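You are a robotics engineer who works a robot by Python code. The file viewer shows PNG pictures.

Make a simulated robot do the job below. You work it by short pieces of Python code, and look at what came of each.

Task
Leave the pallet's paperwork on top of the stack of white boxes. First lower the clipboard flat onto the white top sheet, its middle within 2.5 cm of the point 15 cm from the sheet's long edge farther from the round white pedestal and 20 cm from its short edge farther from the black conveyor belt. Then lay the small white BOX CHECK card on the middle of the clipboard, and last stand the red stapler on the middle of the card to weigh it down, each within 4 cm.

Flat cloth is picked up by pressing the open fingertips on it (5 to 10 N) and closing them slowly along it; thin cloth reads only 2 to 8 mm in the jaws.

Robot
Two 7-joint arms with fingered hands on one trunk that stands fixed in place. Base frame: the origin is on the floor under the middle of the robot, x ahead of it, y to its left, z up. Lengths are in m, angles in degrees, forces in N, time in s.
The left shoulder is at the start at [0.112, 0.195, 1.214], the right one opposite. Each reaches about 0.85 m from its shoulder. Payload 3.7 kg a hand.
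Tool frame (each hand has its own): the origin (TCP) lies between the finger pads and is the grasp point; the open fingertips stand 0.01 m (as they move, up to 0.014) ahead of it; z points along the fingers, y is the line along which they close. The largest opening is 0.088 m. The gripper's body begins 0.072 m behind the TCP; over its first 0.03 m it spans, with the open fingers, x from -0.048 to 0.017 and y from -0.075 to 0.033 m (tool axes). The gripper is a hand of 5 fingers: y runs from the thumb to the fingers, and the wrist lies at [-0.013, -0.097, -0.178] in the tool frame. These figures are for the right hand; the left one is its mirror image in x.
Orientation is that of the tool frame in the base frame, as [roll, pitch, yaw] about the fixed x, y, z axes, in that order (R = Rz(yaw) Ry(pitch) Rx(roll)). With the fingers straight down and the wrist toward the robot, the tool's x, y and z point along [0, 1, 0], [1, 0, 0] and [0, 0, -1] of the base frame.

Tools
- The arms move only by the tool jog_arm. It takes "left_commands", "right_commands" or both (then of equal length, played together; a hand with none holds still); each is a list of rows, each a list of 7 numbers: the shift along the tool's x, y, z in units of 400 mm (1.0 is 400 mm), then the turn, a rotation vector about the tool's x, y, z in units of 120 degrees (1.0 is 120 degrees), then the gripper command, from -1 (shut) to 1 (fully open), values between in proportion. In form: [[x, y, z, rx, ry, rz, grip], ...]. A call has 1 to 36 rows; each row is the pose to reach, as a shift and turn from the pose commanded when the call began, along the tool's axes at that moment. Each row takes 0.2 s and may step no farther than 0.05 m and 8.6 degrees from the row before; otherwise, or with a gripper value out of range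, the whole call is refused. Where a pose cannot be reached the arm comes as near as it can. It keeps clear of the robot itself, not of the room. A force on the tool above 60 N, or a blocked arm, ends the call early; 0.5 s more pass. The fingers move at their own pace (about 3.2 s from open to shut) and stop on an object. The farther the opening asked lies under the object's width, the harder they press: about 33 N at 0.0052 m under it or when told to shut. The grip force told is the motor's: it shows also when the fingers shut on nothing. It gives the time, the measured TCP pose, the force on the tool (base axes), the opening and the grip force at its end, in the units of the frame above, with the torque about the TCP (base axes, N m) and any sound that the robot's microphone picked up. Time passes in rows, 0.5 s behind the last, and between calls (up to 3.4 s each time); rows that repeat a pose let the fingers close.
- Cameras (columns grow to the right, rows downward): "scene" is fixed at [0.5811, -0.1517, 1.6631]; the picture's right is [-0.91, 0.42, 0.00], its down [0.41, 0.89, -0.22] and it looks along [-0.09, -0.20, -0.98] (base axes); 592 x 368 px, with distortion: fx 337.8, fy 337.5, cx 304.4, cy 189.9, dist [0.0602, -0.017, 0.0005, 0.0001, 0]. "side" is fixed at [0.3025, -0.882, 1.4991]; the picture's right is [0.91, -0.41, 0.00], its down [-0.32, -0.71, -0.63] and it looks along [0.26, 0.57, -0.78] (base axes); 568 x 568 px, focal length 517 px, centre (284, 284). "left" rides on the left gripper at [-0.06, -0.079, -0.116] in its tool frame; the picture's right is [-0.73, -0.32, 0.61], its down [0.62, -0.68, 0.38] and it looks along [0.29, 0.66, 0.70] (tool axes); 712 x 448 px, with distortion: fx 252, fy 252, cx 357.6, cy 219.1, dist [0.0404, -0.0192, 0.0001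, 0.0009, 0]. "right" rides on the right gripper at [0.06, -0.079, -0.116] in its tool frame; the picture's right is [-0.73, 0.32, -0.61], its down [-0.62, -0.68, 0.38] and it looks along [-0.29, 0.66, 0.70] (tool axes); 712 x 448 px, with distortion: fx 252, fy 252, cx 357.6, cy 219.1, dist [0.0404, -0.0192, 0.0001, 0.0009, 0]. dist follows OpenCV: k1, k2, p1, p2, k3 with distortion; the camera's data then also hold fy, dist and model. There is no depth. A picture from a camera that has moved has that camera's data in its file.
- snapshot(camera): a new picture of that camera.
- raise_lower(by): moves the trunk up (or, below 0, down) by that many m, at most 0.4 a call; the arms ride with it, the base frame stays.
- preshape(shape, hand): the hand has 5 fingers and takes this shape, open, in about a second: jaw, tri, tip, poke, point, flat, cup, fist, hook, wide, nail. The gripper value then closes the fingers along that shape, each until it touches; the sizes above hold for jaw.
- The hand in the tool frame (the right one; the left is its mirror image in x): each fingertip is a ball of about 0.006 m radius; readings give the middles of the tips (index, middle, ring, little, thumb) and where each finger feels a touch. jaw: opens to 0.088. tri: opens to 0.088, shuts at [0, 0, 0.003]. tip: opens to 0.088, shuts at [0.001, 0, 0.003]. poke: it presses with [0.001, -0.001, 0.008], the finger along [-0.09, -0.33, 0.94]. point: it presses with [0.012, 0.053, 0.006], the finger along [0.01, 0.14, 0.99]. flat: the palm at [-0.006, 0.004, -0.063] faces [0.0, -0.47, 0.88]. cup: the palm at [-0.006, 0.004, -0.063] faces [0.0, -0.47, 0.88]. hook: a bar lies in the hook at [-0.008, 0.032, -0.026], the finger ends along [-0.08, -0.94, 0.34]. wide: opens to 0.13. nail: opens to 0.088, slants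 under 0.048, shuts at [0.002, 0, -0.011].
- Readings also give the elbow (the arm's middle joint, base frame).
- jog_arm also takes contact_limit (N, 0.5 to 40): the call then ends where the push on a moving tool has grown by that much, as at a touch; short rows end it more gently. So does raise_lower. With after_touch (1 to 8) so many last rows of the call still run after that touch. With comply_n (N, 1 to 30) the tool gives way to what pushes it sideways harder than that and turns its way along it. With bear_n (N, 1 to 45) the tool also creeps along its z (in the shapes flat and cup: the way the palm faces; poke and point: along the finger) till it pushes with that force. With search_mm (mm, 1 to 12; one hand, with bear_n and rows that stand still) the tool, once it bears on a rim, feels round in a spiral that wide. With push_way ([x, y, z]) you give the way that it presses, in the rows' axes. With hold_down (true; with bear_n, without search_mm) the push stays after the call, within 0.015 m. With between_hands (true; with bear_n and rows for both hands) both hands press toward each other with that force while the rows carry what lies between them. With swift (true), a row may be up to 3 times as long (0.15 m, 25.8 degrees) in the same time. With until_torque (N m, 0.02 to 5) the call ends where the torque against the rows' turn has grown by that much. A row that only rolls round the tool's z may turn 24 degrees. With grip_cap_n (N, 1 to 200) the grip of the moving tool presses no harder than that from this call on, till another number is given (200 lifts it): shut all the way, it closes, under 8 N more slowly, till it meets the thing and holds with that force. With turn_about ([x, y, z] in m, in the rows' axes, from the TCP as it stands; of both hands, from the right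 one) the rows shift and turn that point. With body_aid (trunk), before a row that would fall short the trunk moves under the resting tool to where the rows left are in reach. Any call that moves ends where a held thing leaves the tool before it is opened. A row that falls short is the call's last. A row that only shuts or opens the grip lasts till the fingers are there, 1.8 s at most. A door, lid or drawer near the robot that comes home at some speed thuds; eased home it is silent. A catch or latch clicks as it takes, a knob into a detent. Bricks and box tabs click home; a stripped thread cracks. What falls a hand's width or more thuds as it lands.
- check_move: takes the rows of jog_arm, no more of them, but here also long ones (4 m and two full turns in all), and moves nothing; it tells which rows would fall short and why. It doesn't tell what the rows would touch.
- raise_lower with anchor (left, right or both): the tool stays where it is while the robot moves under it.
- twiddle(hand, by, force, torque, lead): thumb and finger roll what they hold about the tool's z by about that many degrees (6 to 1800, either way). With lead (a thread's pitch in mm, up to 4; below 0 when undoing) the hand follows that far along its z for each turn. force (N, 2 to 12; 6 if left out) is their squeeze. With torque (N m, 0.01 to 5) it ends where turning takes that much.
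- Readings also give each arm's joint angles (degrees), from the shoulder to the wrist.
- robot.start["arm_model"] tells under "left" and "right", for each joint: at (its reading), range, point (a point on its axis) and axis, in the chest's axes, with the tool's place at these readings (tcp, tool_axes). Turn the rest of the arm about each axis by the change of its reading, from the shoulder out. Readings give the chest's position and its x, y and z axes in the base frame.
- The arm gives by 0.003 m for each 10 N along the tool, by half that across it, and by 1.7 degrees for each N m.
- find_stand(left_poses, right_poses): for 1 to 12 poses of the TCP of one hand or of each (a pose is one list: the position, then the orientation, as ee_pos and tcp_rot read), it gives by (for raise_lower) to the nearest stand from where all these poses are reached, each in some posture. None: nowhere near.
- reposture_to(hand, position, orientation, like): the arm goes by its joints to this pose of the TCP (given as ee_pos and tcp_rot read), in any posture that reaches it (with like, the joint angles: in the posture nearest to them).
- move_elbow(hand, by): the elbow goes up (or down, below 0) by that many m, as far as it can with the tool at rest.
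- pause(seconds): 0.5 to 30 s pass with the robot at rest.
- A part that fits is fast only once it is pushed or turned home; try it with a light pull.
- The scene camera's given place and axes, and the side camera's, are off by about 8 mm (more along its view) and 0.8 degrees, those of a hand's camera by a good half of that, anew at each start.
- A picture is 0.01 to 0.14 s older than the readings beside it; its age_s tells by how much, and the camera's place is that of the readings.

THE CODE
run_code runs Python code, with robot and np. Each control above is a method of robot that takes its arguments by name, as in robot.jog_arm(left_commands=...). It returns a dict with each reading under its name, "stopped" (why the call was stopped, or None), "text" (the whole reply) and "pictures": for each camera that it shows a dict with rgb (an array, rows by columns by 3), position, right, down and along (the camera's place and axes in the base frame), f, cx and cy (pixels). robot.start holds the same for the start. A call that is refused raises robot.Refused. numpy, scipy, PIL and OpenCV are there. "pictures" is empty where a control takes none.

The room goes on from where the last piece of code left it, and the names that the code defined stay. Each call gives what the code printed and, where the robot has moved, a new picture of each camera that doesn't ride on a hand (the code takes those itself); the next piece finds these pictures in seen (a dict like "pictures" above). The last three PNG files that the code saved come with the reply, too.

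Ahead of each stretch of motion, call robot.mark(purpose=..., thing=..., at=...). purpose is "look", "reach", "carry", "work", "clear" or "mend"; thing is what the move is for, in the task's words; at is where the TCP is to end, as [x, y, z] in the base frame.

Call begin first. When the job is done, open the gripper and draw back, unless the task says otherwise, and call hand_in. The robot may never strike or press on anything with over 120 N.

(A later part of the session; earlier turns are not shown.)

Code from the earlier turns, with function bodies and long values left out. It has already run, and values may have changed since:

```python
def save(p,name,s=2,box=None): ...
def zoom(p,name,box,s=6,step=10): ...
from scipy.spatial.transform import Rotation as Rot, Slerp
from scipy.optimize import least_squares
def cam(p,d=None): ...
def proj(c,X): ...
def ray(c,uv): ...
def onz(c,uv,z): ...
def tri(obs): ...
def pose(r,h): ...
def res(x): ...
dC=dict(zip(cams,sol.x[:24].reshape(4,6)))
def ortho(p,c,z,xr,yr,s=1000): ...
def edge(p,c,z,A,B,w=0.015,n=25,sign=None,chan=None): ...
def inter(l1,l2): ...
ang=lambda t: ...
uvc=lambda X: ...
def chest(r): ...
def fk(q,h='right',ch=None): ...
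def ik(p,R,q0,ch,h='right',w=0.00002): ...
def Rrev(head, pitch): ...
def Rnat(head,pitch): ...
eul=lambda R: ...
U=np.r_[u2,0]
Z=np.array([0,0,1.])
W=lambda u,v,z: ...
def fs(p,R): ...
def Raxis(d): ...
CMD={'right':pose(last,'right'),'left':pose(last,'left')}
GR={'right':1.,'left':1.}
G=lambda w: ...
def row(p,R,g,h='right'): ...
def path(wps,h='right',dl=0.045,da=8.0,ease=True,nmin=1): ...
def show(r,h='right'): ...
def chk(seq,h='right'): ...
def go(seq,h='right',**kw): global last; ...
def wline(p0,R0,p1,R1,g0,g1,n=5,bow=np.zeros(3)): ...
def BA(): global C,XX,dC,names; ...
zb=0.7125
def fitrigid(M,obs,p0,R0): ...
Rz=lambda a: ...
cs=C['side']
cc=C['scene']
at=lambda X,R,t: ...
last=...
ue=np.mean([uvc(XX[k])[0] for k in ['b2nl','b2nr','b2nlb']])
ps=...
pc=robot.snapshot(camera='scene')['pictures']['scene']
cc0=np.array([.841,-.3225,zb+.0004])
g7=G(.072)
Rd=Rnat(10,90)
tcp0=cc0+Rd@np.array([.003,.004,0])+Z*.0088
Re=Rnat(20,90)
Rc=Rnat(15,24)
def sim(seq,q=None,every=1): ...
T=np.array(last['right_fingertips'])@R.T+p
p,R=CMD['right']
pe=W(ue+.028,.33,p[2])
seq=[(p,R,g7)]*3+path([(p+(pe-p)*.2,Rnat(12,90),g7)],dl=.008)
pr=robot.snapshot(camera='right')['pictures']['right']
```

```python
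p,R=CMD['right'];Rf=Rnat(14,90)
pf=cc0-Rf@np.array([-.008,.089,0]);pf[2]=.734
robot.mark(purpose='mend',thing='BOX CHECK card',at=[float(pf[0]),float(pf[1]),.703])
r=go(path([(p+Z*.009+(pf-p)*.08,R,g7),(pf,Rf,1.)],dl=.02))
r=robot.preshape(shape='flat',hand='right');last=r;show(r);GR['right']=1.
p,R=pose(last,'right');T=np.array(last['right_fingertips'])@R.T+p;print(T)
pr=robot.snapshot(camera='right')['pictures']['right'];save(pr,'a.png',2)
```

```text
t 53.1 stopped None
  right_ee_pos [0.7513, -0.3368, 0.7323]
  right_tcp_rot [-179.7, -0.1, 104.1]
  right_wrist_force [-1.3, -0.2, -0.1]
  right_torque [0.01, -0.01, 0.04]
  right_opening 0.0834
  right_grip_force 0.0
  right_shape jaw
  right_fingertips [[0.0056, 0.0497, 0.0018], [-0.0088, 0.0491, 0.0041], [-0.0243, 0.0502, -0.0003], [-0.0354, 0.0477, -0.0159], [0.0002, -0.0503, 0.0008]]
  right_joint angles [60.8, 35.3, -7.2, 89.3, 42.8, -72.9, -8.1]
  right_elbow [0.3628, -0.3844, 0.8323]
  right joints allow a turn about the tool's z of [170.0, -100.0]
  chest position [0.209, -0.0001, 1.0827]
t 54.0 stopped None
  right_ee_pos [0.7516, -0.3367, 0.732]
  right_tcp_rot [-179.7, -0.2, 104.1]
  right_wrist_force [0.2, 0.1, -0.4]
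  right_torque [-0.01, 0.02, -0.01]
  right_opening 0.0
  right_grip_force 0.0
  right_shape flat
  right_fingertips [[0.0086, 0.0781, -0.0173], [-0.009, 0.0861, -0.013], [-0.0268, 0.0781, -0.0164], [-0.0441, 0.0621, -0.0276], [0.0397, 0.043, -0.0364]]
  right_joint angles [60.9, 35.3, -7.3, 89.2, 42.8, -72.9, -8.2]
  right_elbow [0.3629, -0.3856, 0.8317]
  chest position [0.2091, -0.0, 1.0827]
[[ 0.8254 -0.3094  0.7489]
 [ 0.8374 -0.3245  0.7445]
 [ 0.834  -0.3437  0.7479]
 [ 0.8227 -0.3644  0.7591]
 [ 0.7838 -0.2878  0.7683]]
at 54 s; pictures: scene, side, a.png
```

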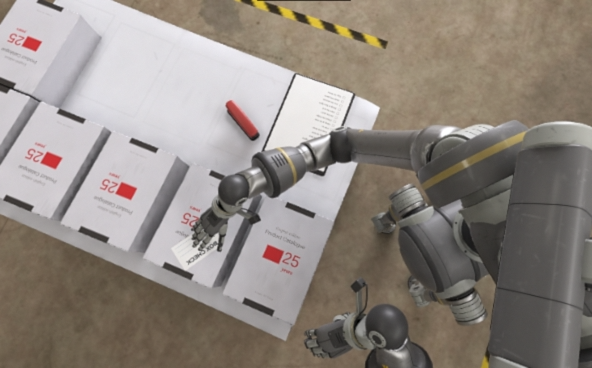

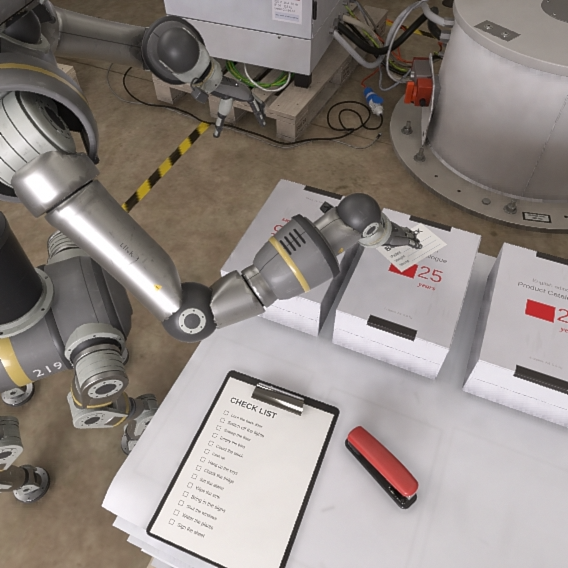

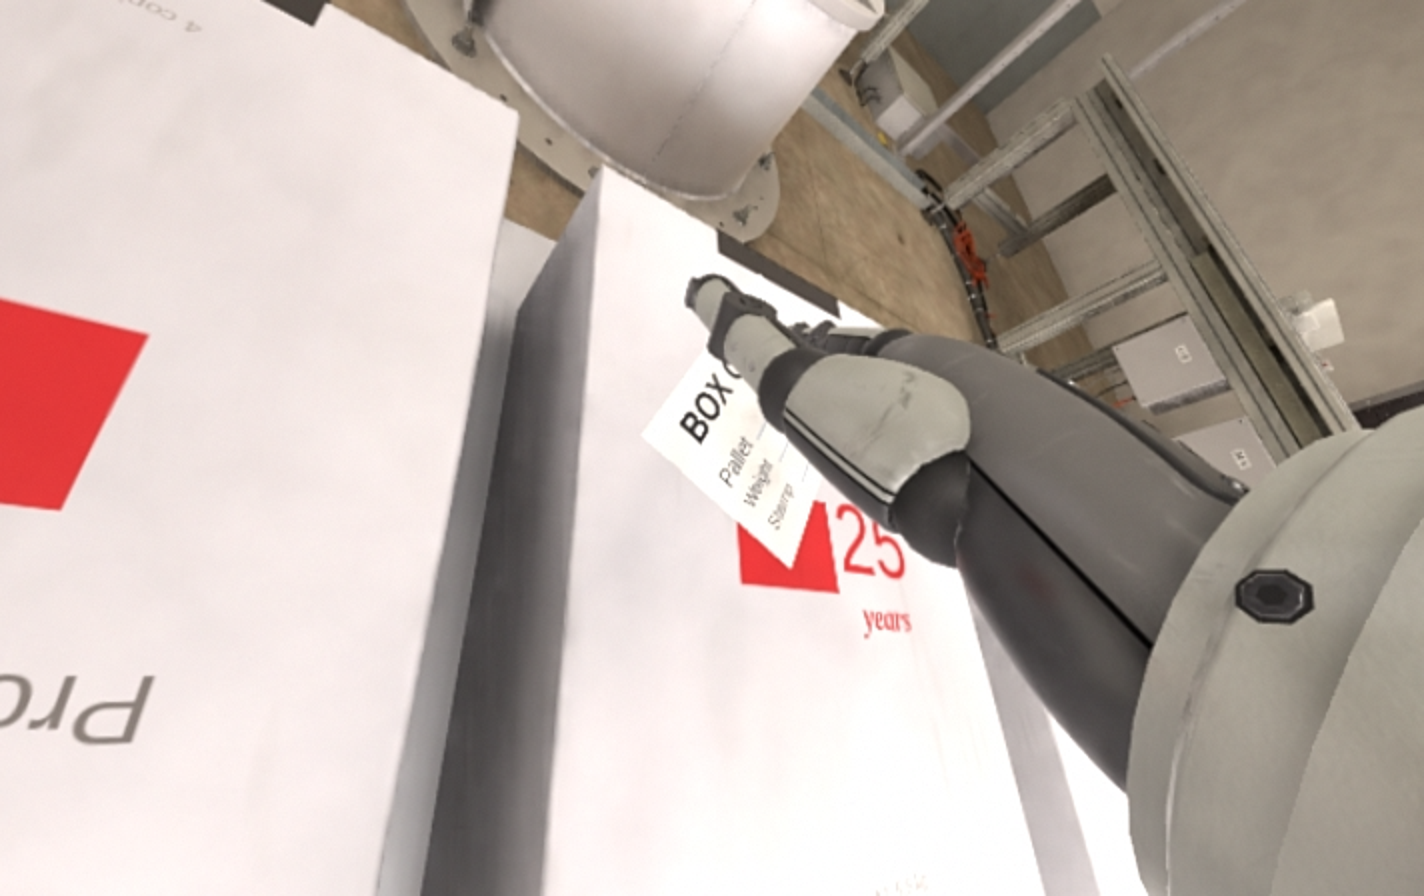

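```python
fmid=np.array([-0.009,0.0861,-0.013]);Rf=Rnat(14,82)
t0_=cc0+U*.006+Z*.006
r=go(path([(*at(t0_+Z*.005,Rf,fmid),1.)],dl=.012))
r=go(path([(*at(t0_-Z*.004,Rf,fmid),1.)],dl=.002,ease=False),contact_limit=4.)
p,R=pose(last,'right');T=np.array(last['right_fingertips'])@R.T+p;print(T)
if r['stopped']:
    pe=p+U*(ue+.028-uvc(T[1])[0])
    robot.mark(purpose='work',thing='BOX CHECK card',at=pe.tolist())
    seq=[(p,R,1.)]*2+path([(p-U*.028,R,1.)],dl=.007)
    r=go(seq,bear_n=5.,hold_down=True,push_way=(R.T@-Z).tolist())
pr=robot.snapshot(camera='right')['pictures']['right'];save(pr,'a.png',2)
```

```text
t 55.4 stopped None
  right_ee_pos [0.7604, -0.3313, 0.6957]
  right_tcp_rot [172.9, 0.1, 104.1]
  right_wrist_force [-0.8, -0.2, 0.0]
  right_torque [0.0, -0.03, 0.01]
  right_opening 0.0
  right_grip_force 0.2
  right_shape flat
  right_fingertips [[0.0109, 0.0778, -0.0168], [-0.0091, 0.0888, -0.0159], [-0.028, 0.0825, -0.0203], [-0.0446, 0.061, -0.0279], [0.0334, 0.0465, -0.0389]]
  right_joint angles [55.4, 32.8, -5.6, 87.5, 42.4, -60.1, -12.1]
  right_elbow [0.3427, -0.3731, 0.8132]
  right joints allow a turn about the tool's z of [180.0, -100.0]
  chest position [0.2091, 0.0001, 1.0827]
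t 56.9 stopped None
  right_ee_pos [0.7619, -0.3317, 0.6883]
  right_tcp_rot [172.5, 0.0, 104.2]
  right_wrist_force [0.1, -0.2, 2.4]
  right_torque [0.03, -0.15, -0.04]
  right_opening 0.0
  right_grip_force 0.1
  right_shape flat
  right_fingertips [[0.0101, 0.0798, -0.0193], [-0.0081, 0.0903, -0.0176], [-0.028, 0.0825, -0.0203], [-0.0452, 0.062, -0.028], [0.0334, 0.0465, -0.0389]]
  right_touch [[0.0106, 0.0785, -0.0152], [-0.0087, 0.0891, -0.0125], None, None, None]
  right_joint angles [55.1, 32.4, -5.6, 86.3, 42.7, -58.6, -13.1]
  right_elbow [0.3441, -0.3716, 0.81]
  right joints allow a turn about the tool's z of [180.0, -100.0]
  chest position [0.209, -0.0, 1.0827]
[[ 0.8337 -0.3031  0.7179]
 [ 0.8485 -0.3182  0.7175]
 [ 0.8455 -0.3394  0.7192]
 [ 0.829  -0.3613  0.7242]
 [ 0.7935 -0.2893  0.7329]]
at 57 s; pictures: scene, side, a.png
```

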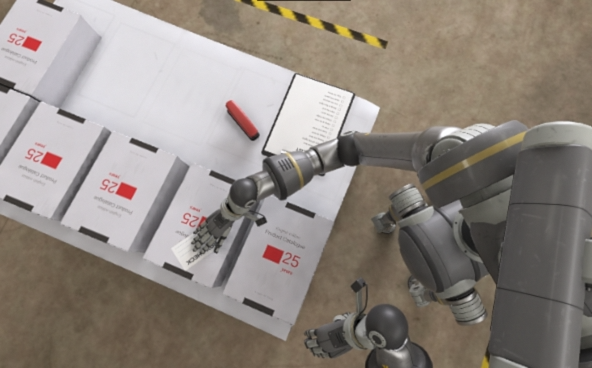

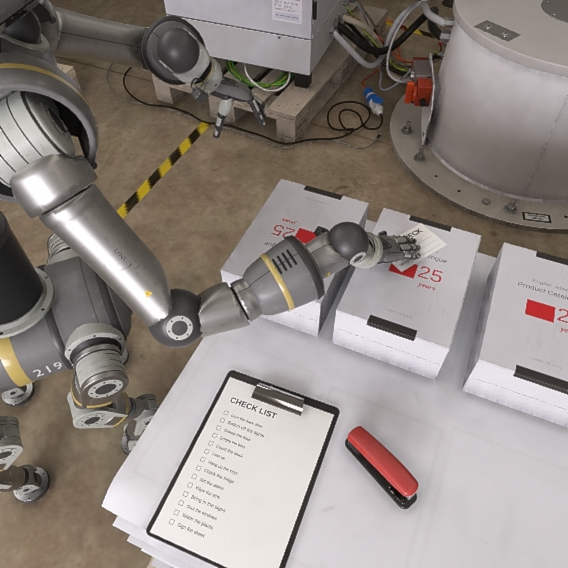

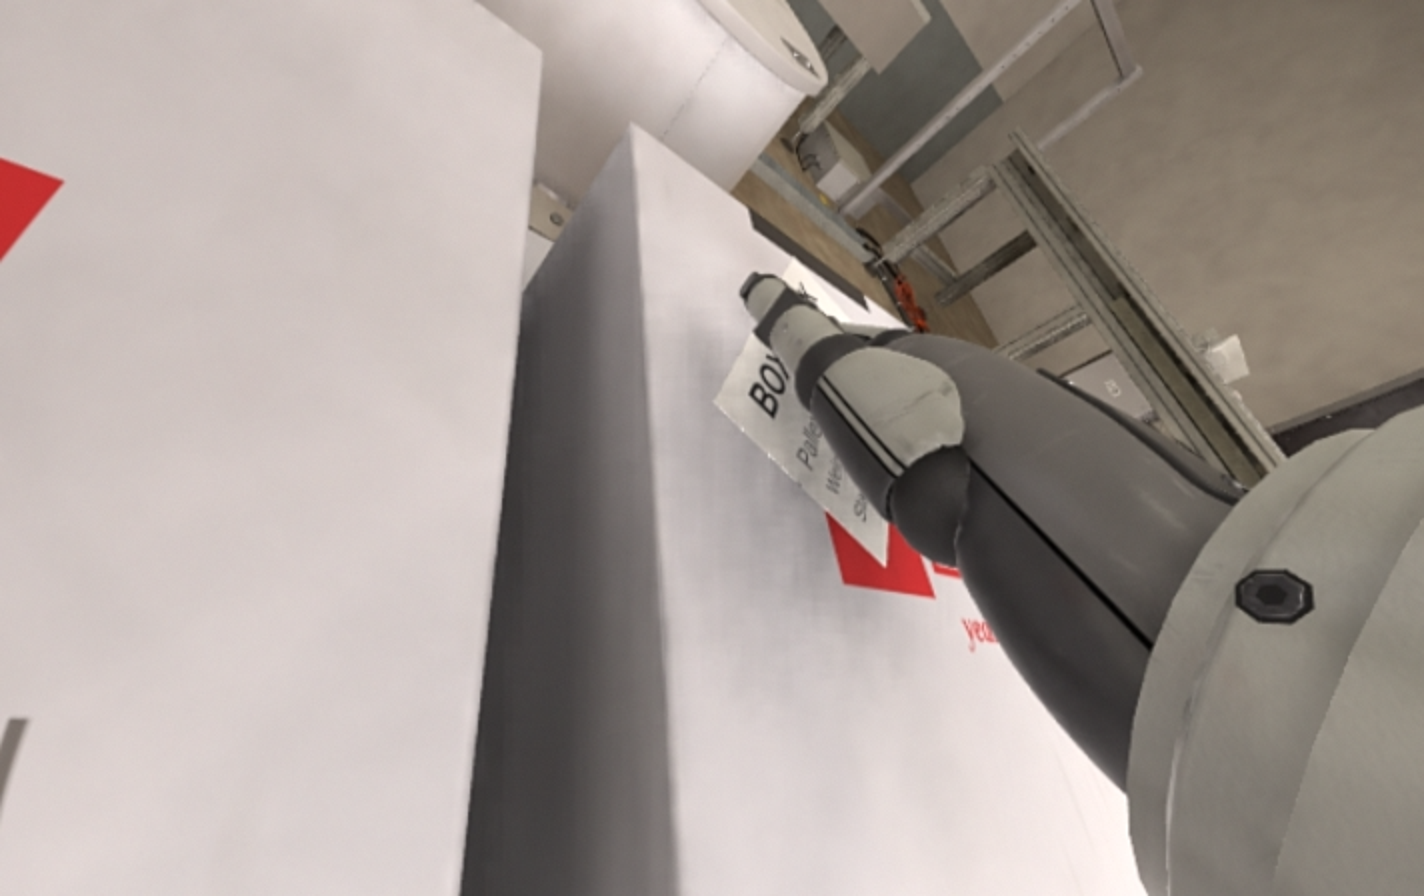

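```python
p,R=CMD['right'];pe=p+U*(ue+.022-uvc(cc0)[0]);print(pe)
robot.mark(purpose='work',thing='BOX CHECK card',at=pe.tolist())
seq=[(p,R,1.)]+path([(p-U*.028,R,1.)],dl=.007)
r=go(seq,bear_n=4.,hold_down=True,push_way=(R.T@-Z).tolist())
pr=robot.snapshot(camera='right')['pictures']['right'];save(pr,'a.png',2)
```

```text
[ 0.6194 -0.4585  0.69  ]
CMD from reading; off [-0.0004  0.0009 -0.003 ]
t 58.8 stopped None
  right_ee_pos [0.7411, -0.3478, 0.687]
  right_tcp_rot [172.1, -0.1, 104.3]
  right_wrist_force [1.8, 1.8, 4.2]
  right_still pressing with 4
  right_torque [0.0, -0.34, 0.04]
  right_opening 0.0
  right_grip_force 0.0
  right_shape flat
  right_fingertips [[0.0098, 0.08, -0.0198], [-0.0081, 0.0903, -0.0176], [-0.027, 0.0822, -0.0206], [-0.0452, 0.062, -0.028], [0.0334, 0.0465, -0.0389]]
  right_touch [[0.009, 0.08, -0.0156], [-0.0088, 0.0889, -0.014], None, None, None]
  right_joint angles [51.0, 34.9, -3.1, 88.9, 45.8, -57.8, -14.4]
  right_elbow [0.3249, -0.3847, 0.813]
  right joints allow a turn about the tool's z of [200.0, -120.0]
  chest position [0.2087, 0.0003, 1.0828]
at 59 s; pictures: scene, side, a.png
```

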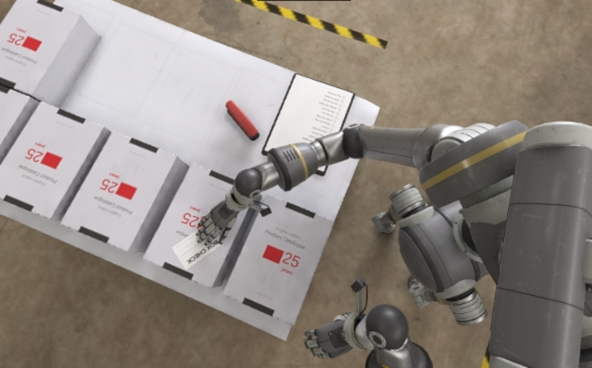

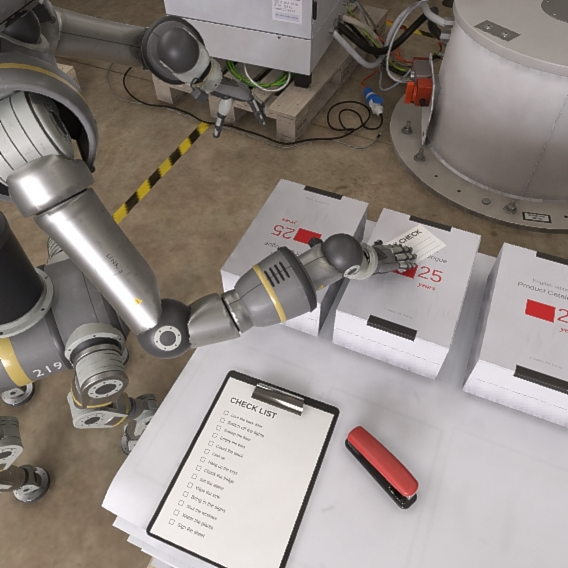

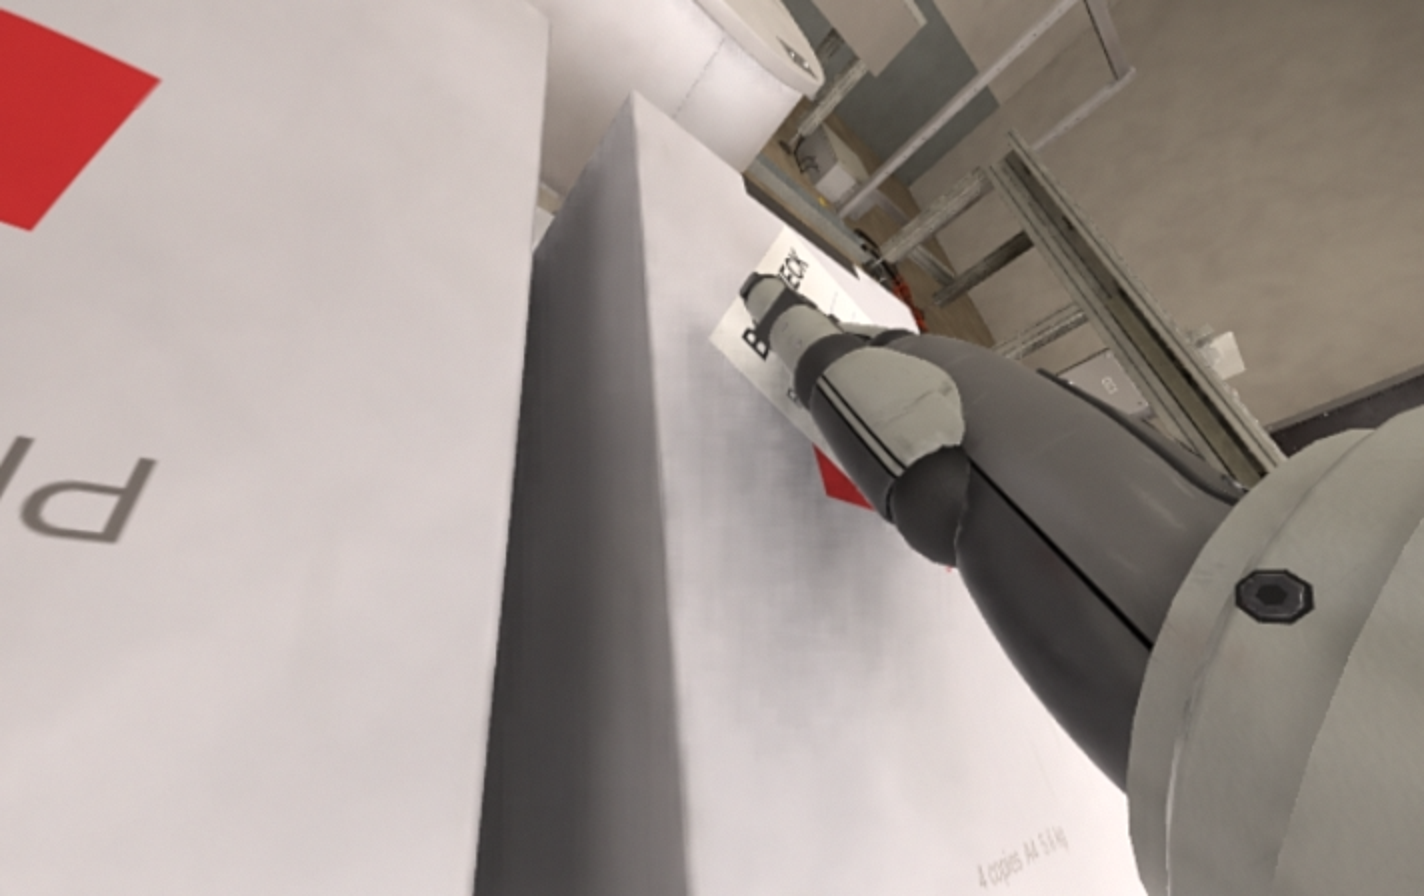

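```python
ps43=ps;pc43=pc
ps=robot.snapshot(camera='side')['pictures']['side'];pc=robot.snapshot(camera='scene')['pictures']['scene']
def avg(c,n=8):
    L_=[robot.snapshot(camera=c)['pictures'][c] for i in range(n)];q=dict(L_[0]);q['rgb']=np.mean([l['rgb'] for l in L_],0).round().astype(np.uint8);return q
ps=avg('side');pc=avg('scene')
for nm,pp,c in [('side43',ps43,cs),('side',ps,cs),('sc43',pc43,cc),('sc',pc,cc)]:
    l1=edge(pp,c,zb,(.899,-.288),(.907,-.34),w=.006,chan=1);l2=edge(pp,c,zb,(.865,-.358),(.9,-.351),w=.005,chan=1)
    print(nm,inter(l1,l2),ang(l1[1]),l1[2],l2[2])
zoom(ps,'a.png',(360,205,470,290),12)
pr=avg('right');zoom(pr,'b.png',(330,100,470,240),8)
pl=avg('left');zoom(pl,'c.png',(470,0,660,80),7)
```

```text
side43 [ 0.9096 -0.3501] -77.39393442975759 0.001067418458036308 0.0005553387134950065
side [ 0.9028 -0.3525] -86.14073948446585 0.0028925475091694988 0.00018106308886934908
sc43 [ 0.907  -0.3503] -84.3606330619132 0.0019187628582332077 0.0002899347596195709
sc [ 0.9033 -0.352 ] -86.21967027823356 0.002771867089987652 0.00016255676430580396
at 59 s; pictures: a.png, b.png, c.png
```

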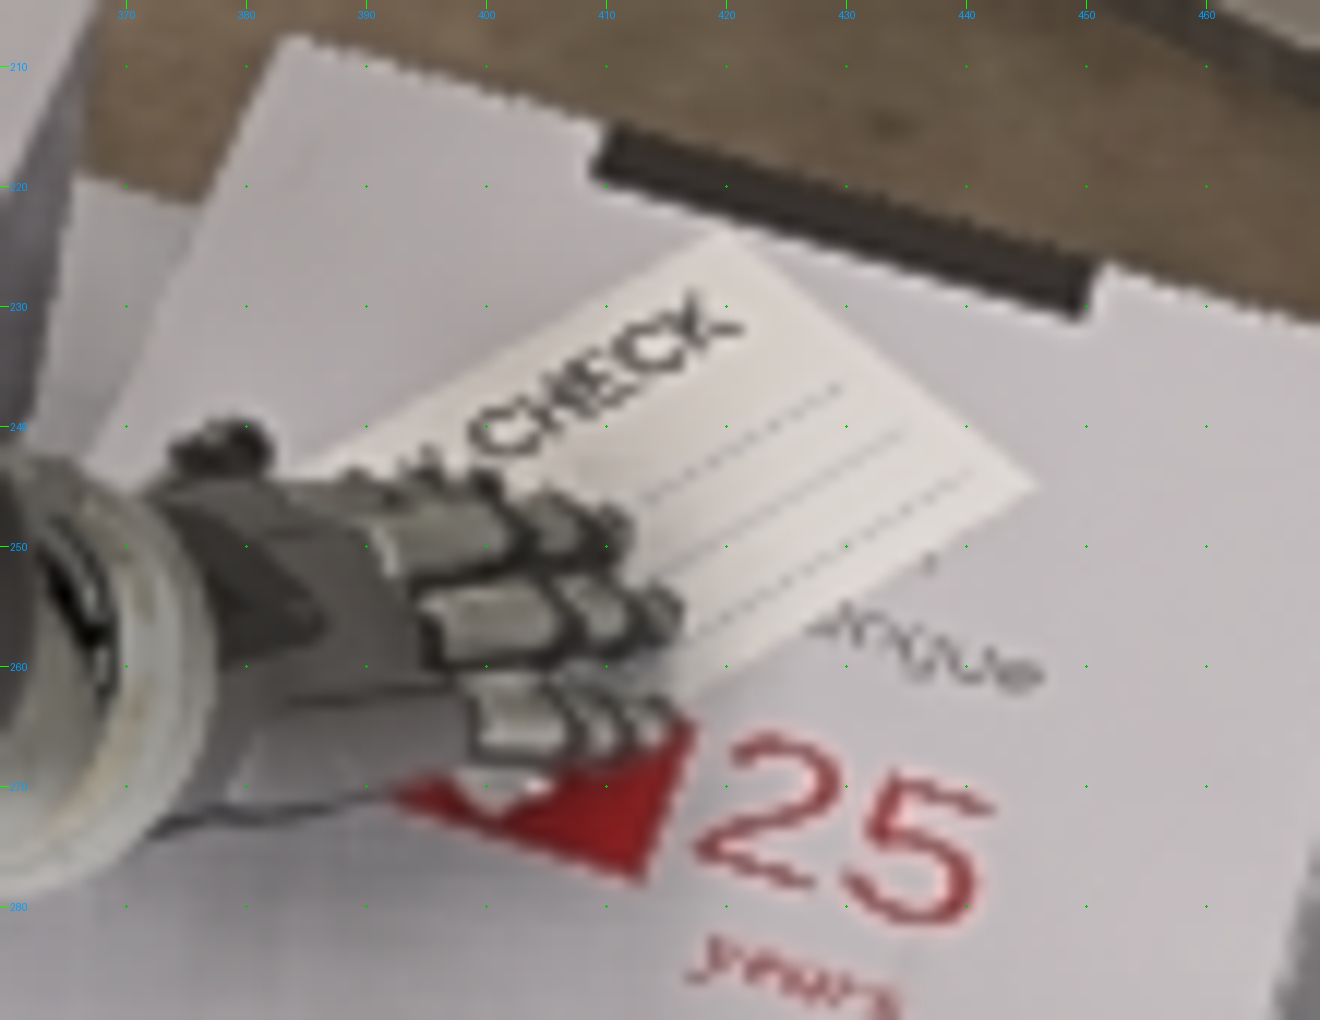

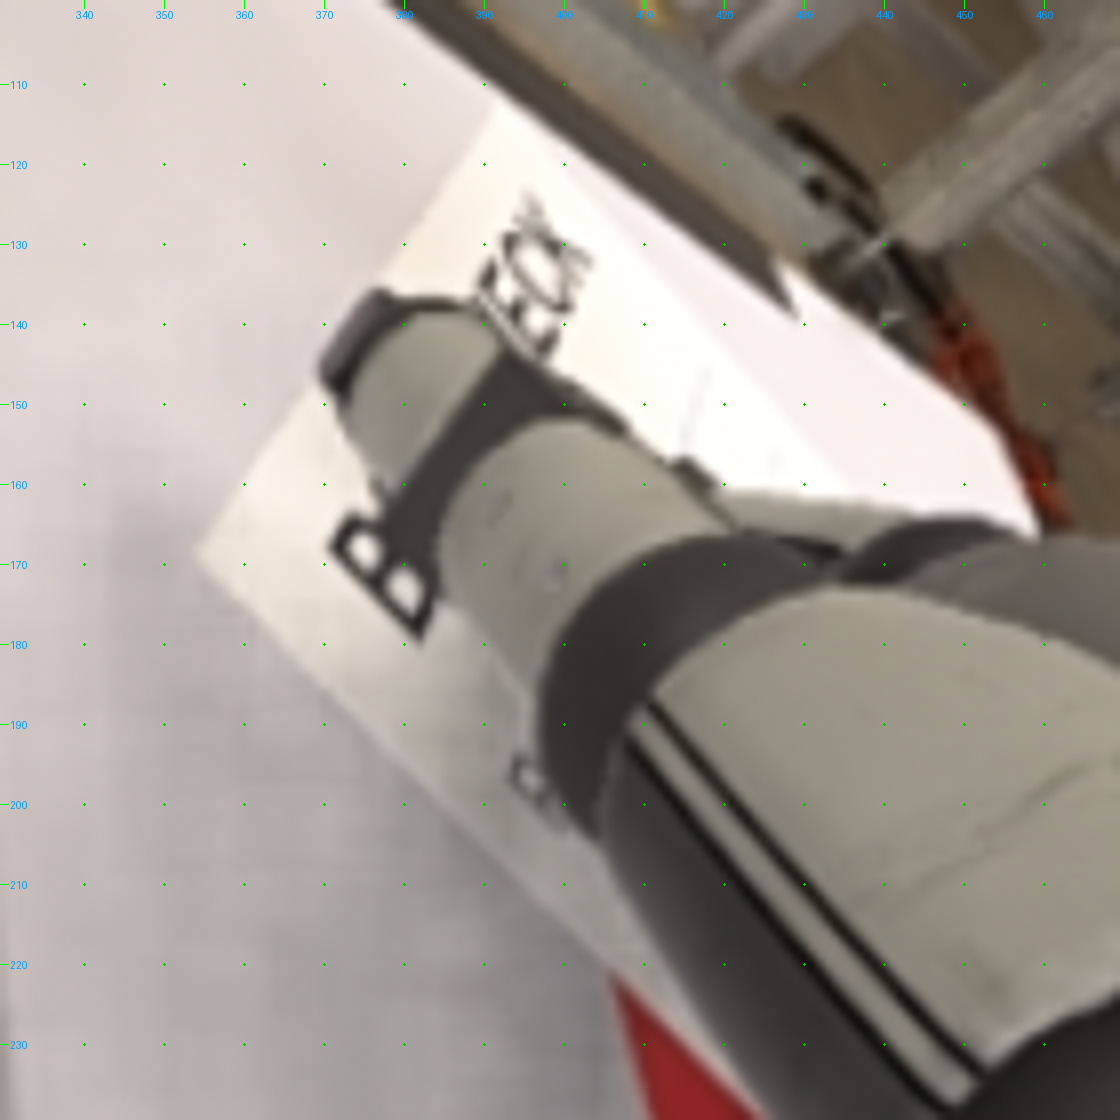

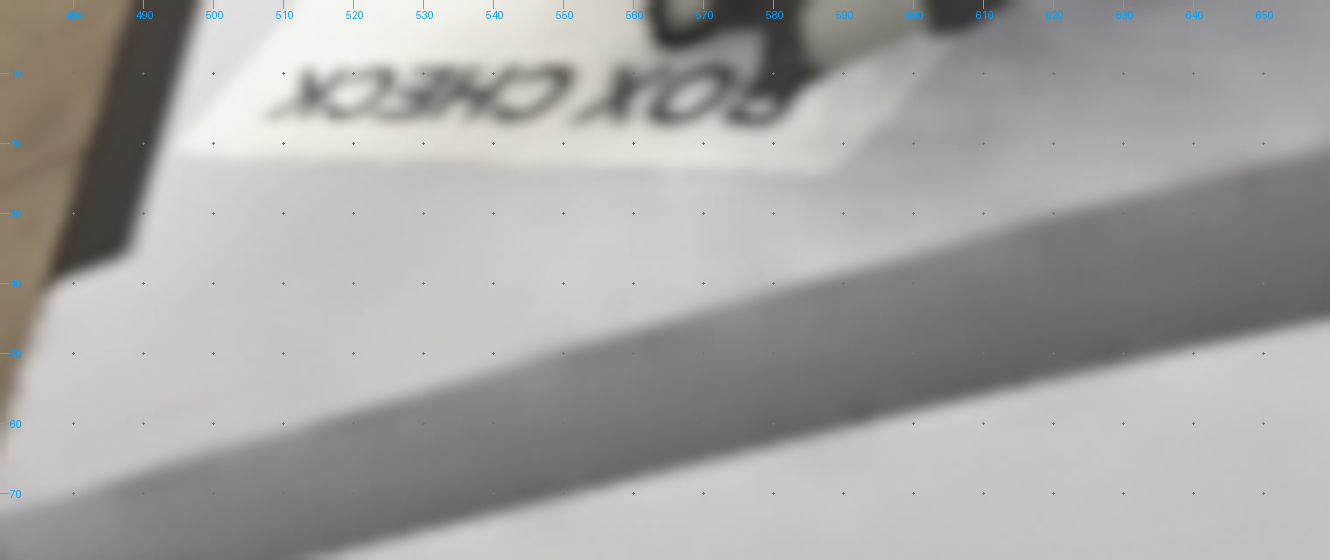

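```python
cTR=onz(cs,(420,223.3),zb);cBL=onz(cs,(400.8,273.5),zb);cBR=onz(cs,(446.2,244.7),zb)
cc0=(cTR+cBL)/2;ca=ang(cBR-cBL);print(cc0,ca,uvc(cc0))
A_=Rz(ca)[:,0];B_=Rz(ca)[:,1]
fi=np.array([0.010,0.0798,-0.0195]);fmid=np.array([-0.0085,0.0903,-0.0176])
d=(fi-fmid);d/=np.linalg.norm(d);fd=np.array([0,.883,.469])
s=least_squares(lambda x:np.r_[Rot.from_rotvec(x).apply(Rnat(40,95)@d)-B_,Rot.from_rotvec(x).apply(Rnat(40,95)@fd)[2]+np.sin(np.radians(35))],np.zeros(3))
Rh=Rot.from_rotvec(s.x).as_matrix()@Rnat(40,95);print(eul(Rh))
i0=cc0+A_*.072+B_*.030+Z*.0055;print(uvc(i0))
ph=i0-Rh@fi;T=np.array(last['right_fingertips'])@Rh.T+ph;print(T,[uvc(t) for t in T],'cam',ph+Rh@np.array([.06,-.079,-.116]))
p,R=CMD['right'];i_now=p+R@fi
Rm=Slerp([0,1],Rot.from_matrix([R,Rh]))
seq=path([(*at(i_now+Z*.010+(i0-i_now)*.03,Rm(.03).as_matrix(),fi),1.),(*at((i_now+i0)/2+Z*.018,Rm(.55).as_matrix(),fi),1.),(ph+Z*.007,Rh,1.)],dl=.02)
pull=np.array([np.cos(np.radians(211)),np.sin(np.radians(211)),0]);Lp=(ue+.024-uvc(cc0)[0])/(pull@U)+.004;print(Lp)
r2=chk(seq+[(ph,Rh,1.),(ph+pull*Lp,Rh,1.)])
if 'every row' in r2['text']:
    robot.mark(purpose='mend',thing='BOX CHECK card',at=ph.tolist())
    r=go(seq)
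    r=go(path([(ph-Z*.004,Rh,1.)],dl=.003,ease=False),contact_limit=4.)
    p,R=pose(last,'right');T=np.array(last['right_fingertips'])@R.T+p;print(T,(T-cc0)@A_,(T-cc0)@B_)
    ps=avg('side',4);zoom(ps,'a.png',(360,195,470,290),10)
    pr=avg('right',4);zoom(pr,'b.png',(300,80,520,300),5)
    pl=avg('left',4);zoom(pl,'c.png',(470,0,660,80),7)
```

```text
[ 0.8363 -0.3275  0.7125] 12.00270021677699 [0.6606 0.3328]
[-172.33832169005723, 10.06271648909524, 73.61743263118987]
[0.738  0.3428]
[[ 0.9007 -0.2833  0.7183]
 [ 0.9051 -0.3037  0.7179]
 [ 0.8927 -0.3187  0.7252]
 [ 0.8699 -0.3288  0.7383]
 [ 0.879  -0.2485  0.7372]] [array([0.738 , 0.3431]), array([0.7276, 0.3611]), array([0.7084, 0.364 ]), array([0.6847, 0.3563]), array([0.7452, 0.3027])] cam [ 0.7815 -0.1756  0.8243]
0.1908590940333146
every row is in reach
right fingertips at the last pose, as now bent (base frame): [[0.737, -0.383, 0.716], [0.74, -0.404, 0.716], [0.728, -0.419, 0.722], [0.706, -0.428, 0.736], [0.716, -0.348, 0.735]]
t 60.9 stopped None
  right_ee_pos [0.8179, -0.2718, 0.7138]
  right_tcp_rot [-171.8, 10.3, 73.3]
  right_wrist_force [0.6, 0.2, 0.6]
  right_torque [0.01, -0.01, 0.02]
  right_opening 0.0
  right_grip_force 0.0
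  right_shape flat
  right_fingertips [[0.0101, 0.081, -0.0219], [-0.0088, 0.0891, -0.0164], [-0.027, 0.0822, -0.0206], [-0.0459, 0.0618, -0.0278], [0.0334, 0.0465, -0.0389]]
  right_joint angles [77.7, 16.4, -18.7, 70.1, 3.8, -84.2, 23.6]
  right_elbow [0.4601, -0.2789, 0.846]
  right joints allow a turn about the tool's z of [70.0, -80.0]
  chest position [0.2091, -0.0, 1.0827]
CMD from reading; off [-0.0006 -0.0018  0.0028]
t 62.2 stopped stopped in row 4 (right hand): the force on the tool changed by as much as was asked; the commanded pose now lies on the row's line, as far along as the tool got
  right_ee_pos [0.8183, -0.2728, 0.71]
  right_tcp_rot [-172.3, 10.3, 73.4]
  right_wrist_force [-1.1, 0.4, 2.5]
  right_torque [-0.08, -0.18, 0.01]
  right_opening 0.0
  right_grip_force 0.1
  right_shape flat
  right_fingertips [[0.0101, 0.081, -0.0219], [-0.0091, 0.0899, -0.0173], [-0.027, 0.0822, -0.0206], [-0.0459, 0.0618, -0.0278], [0.0334, 0.0465, -0.0389]]
  right_touch [None, [-0.009, 0.0905, -0.0132], None, None, None]
  right_joint angles [77.3, 16.4, -18.8, 70.0, 3.5, -83.2, 23.8]
  right_elbow [0.4574, -0.2798, 0.844]
  right joints allow a turn about the tool's z of [70.0, -80.0]
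  chest position [0.2088, 0.0001, 1.0828]
[[ 0.9014 -0.2852  0.7189]
 [ 0.9036 -0.3066  0.7166]
 [ 0.8919 -0.3207  0.7241]
 [ 0.8686 -0.3313  0.7372]
 [ 0.8785 -0.2504  0.7358]] [0.0725 0.0701 0.0558 0.0308 0.0573] [ 0.0278  0.0064 -0.005  -0.0105  0.0666]
at 62 s; pictures: scene, side, a.png, b.png, c.png
```

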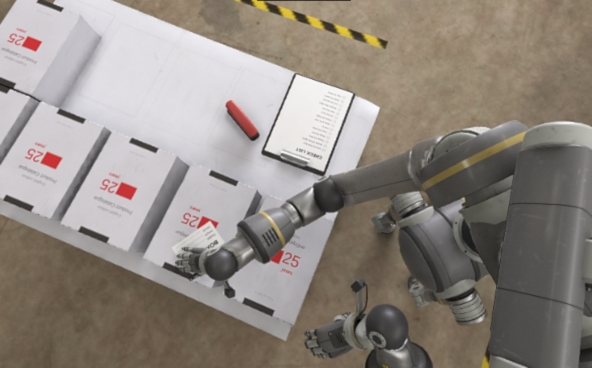

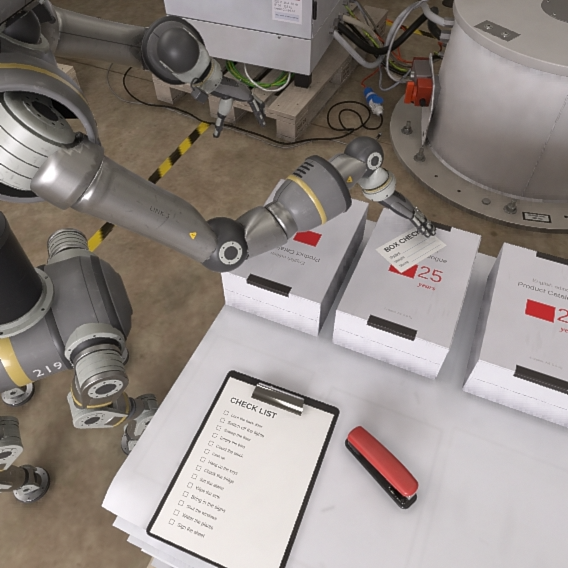

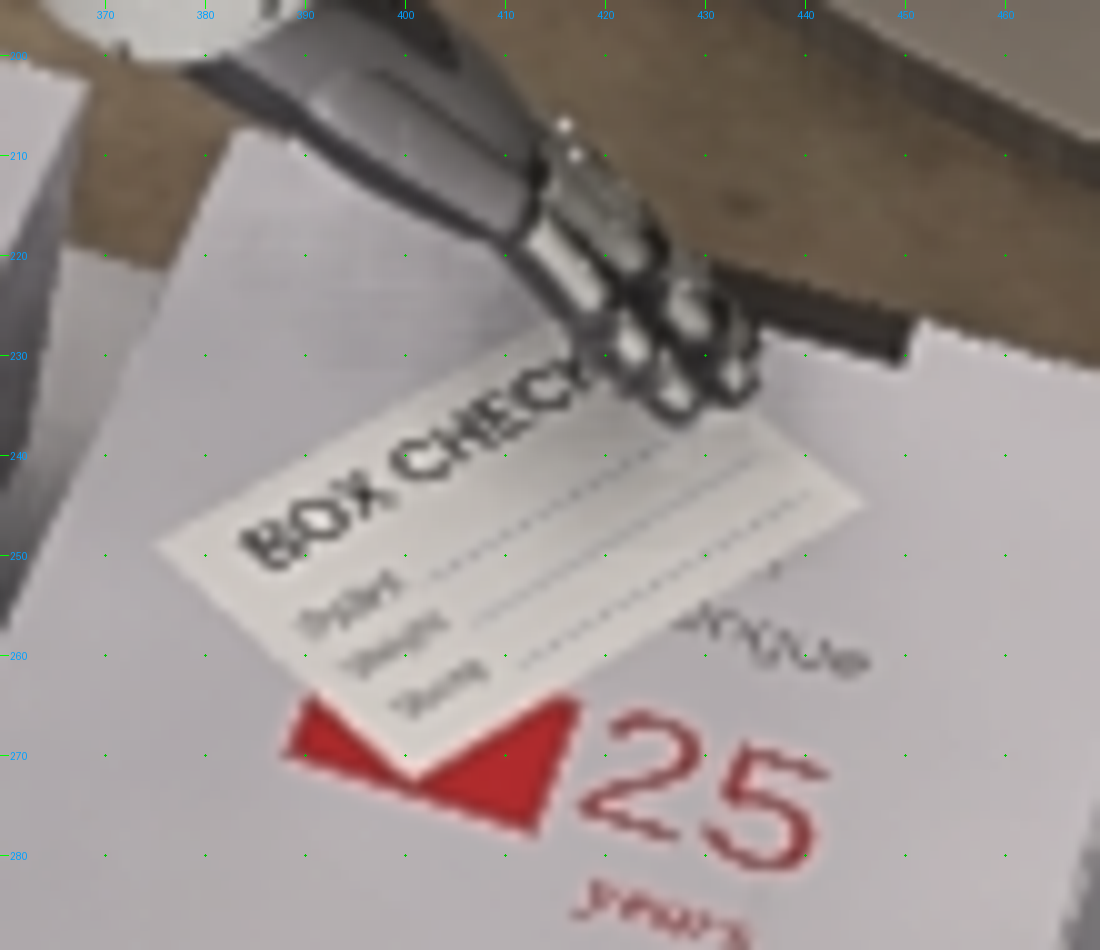

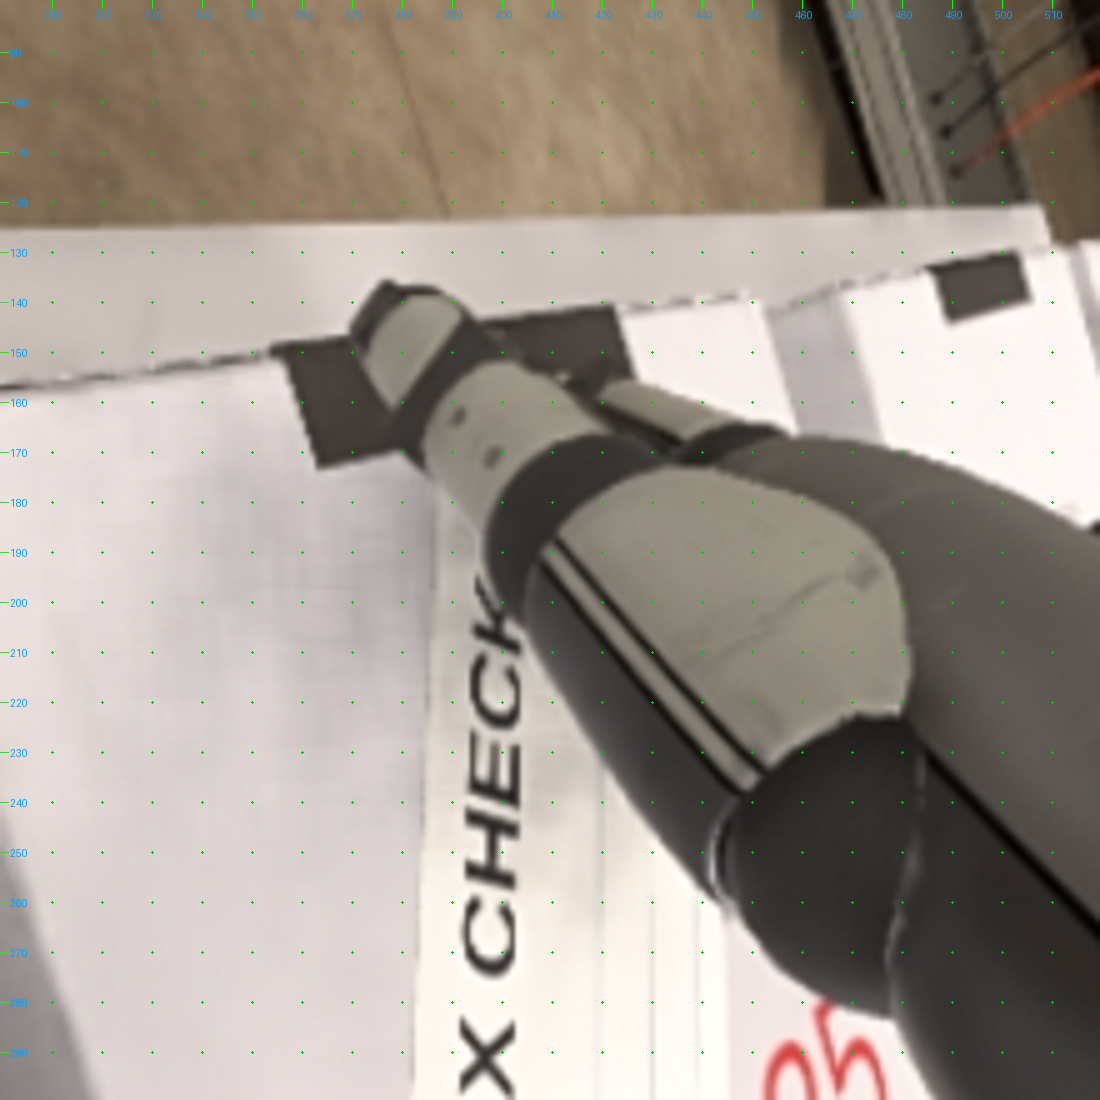

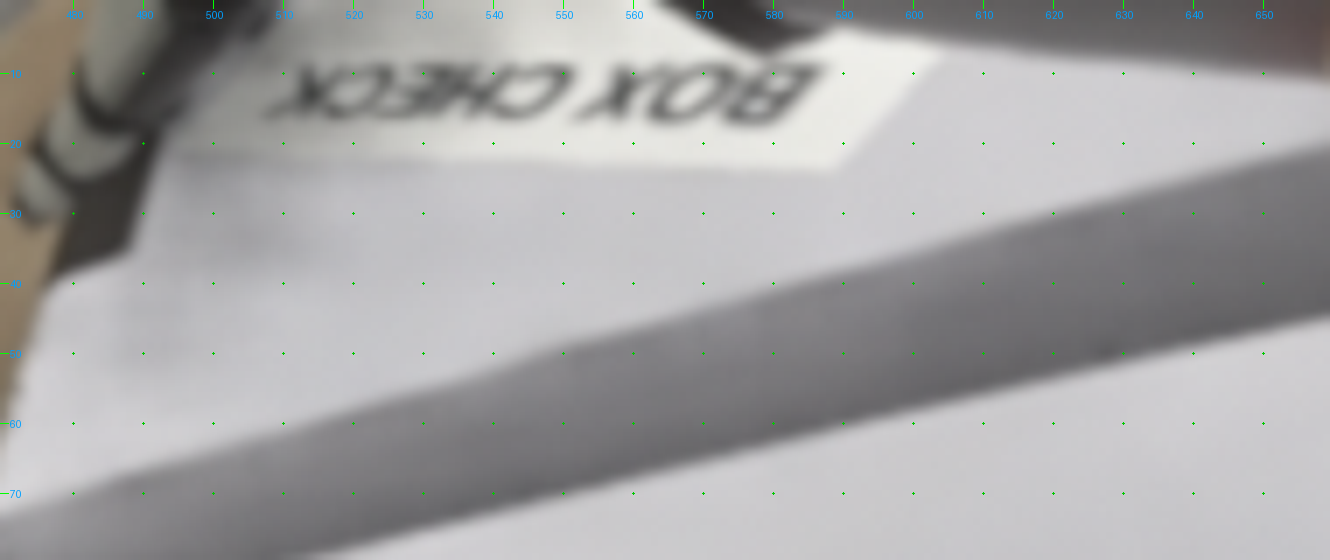

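```python
p,R=CMD['right'];m0=p+R@fmid
R2=Rot.from_rotvec(-A_*np.radians(5.5)).as_matrix()@R
print((R2@(fi-fmid)),(R@(fi-fmid)))
pull=np.array([np.cos(np.radians(209)),np.sin(np.radians(209)),0])
robot.mark(purpose='work',thing='BOX CHECK card',at=at(m0+pull*.19,R2,fmid)[0].tolist())
Rm=Slerp([0,1],Rot.from_matrix([R,R2]))
seq=[(*at(m0+B_*.001,Rm(.5).as_matrix(),fmid),1.),(*at(m0+B_*.002,R2,fmid),1.)]+[(*at(m0+B_*.002+pull*s,R2,fmid),1.) for s in [.002,.005,.009,.014,.02,.026,.032,.037,.04]]
r=go(seq,bear_n=6.,hold_down=True,push_way=(R.T@-Z).tolist())
p,R=pose(last,'right');T=np.array(last['right_fingertips'])@R.T+p;print(T)
ps=avg('side',4);zoom(ps,'a.png',(340,195,470,310),9)
```

```text
[-0.0043  0.0208 -0.0021] [-0.0044  0.0209 -0.0001]
CMD from reading; off [0.003  0.001  0.0003]
t 64.8 stopped None
  right_ee_pos [0.7861, -0.2901, 0.7055]
  right_tcp_rot [-175.5, 15.2, 73.2]
  right_wrist_force [2.3, 0.5, 6.3]
  right_still pressing with 6
  right_torque [-0.15, -0.44, 0.17]
  right_opening 0.0805
  right_grip_force 0.1
  right_shape flat
  right_fingertips [[0.0101, 0.081, -0.0219], [-0.0091, 0.0886, -0.0158], [-0.027, 0.0822, -0.0206], [-0.0459, 0.0624, -0.03], [0.0334, 0.0465, -0.0389]]
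  right_touch [[0.0107, 0.081, -0.0176], [-0.0081, 0.0892, -0.0119], None, None, None]
  right_joint angles [70.1, 20.0, -19.7, 80.9, -0.1, -85.3, 24.9]
  right_elbow [0.4224, -0.2991, 0.8215]
  right joints allow a turn about the tool's z of [80.0, -100.0]
  chest position [0.2087, 0.0003, 1.0829]
[[ 0.869  -0.3007  0.7178]
 [ 0.87   -0.3222  0.7164]
 [ 0.8596 -0.3357  0.7262]
 [ 0.837  -0.3449  0.7417]
 [ 0.8454 -0.2647  0.7306]]
at 65 s; pictures: scene, side, a.png
```

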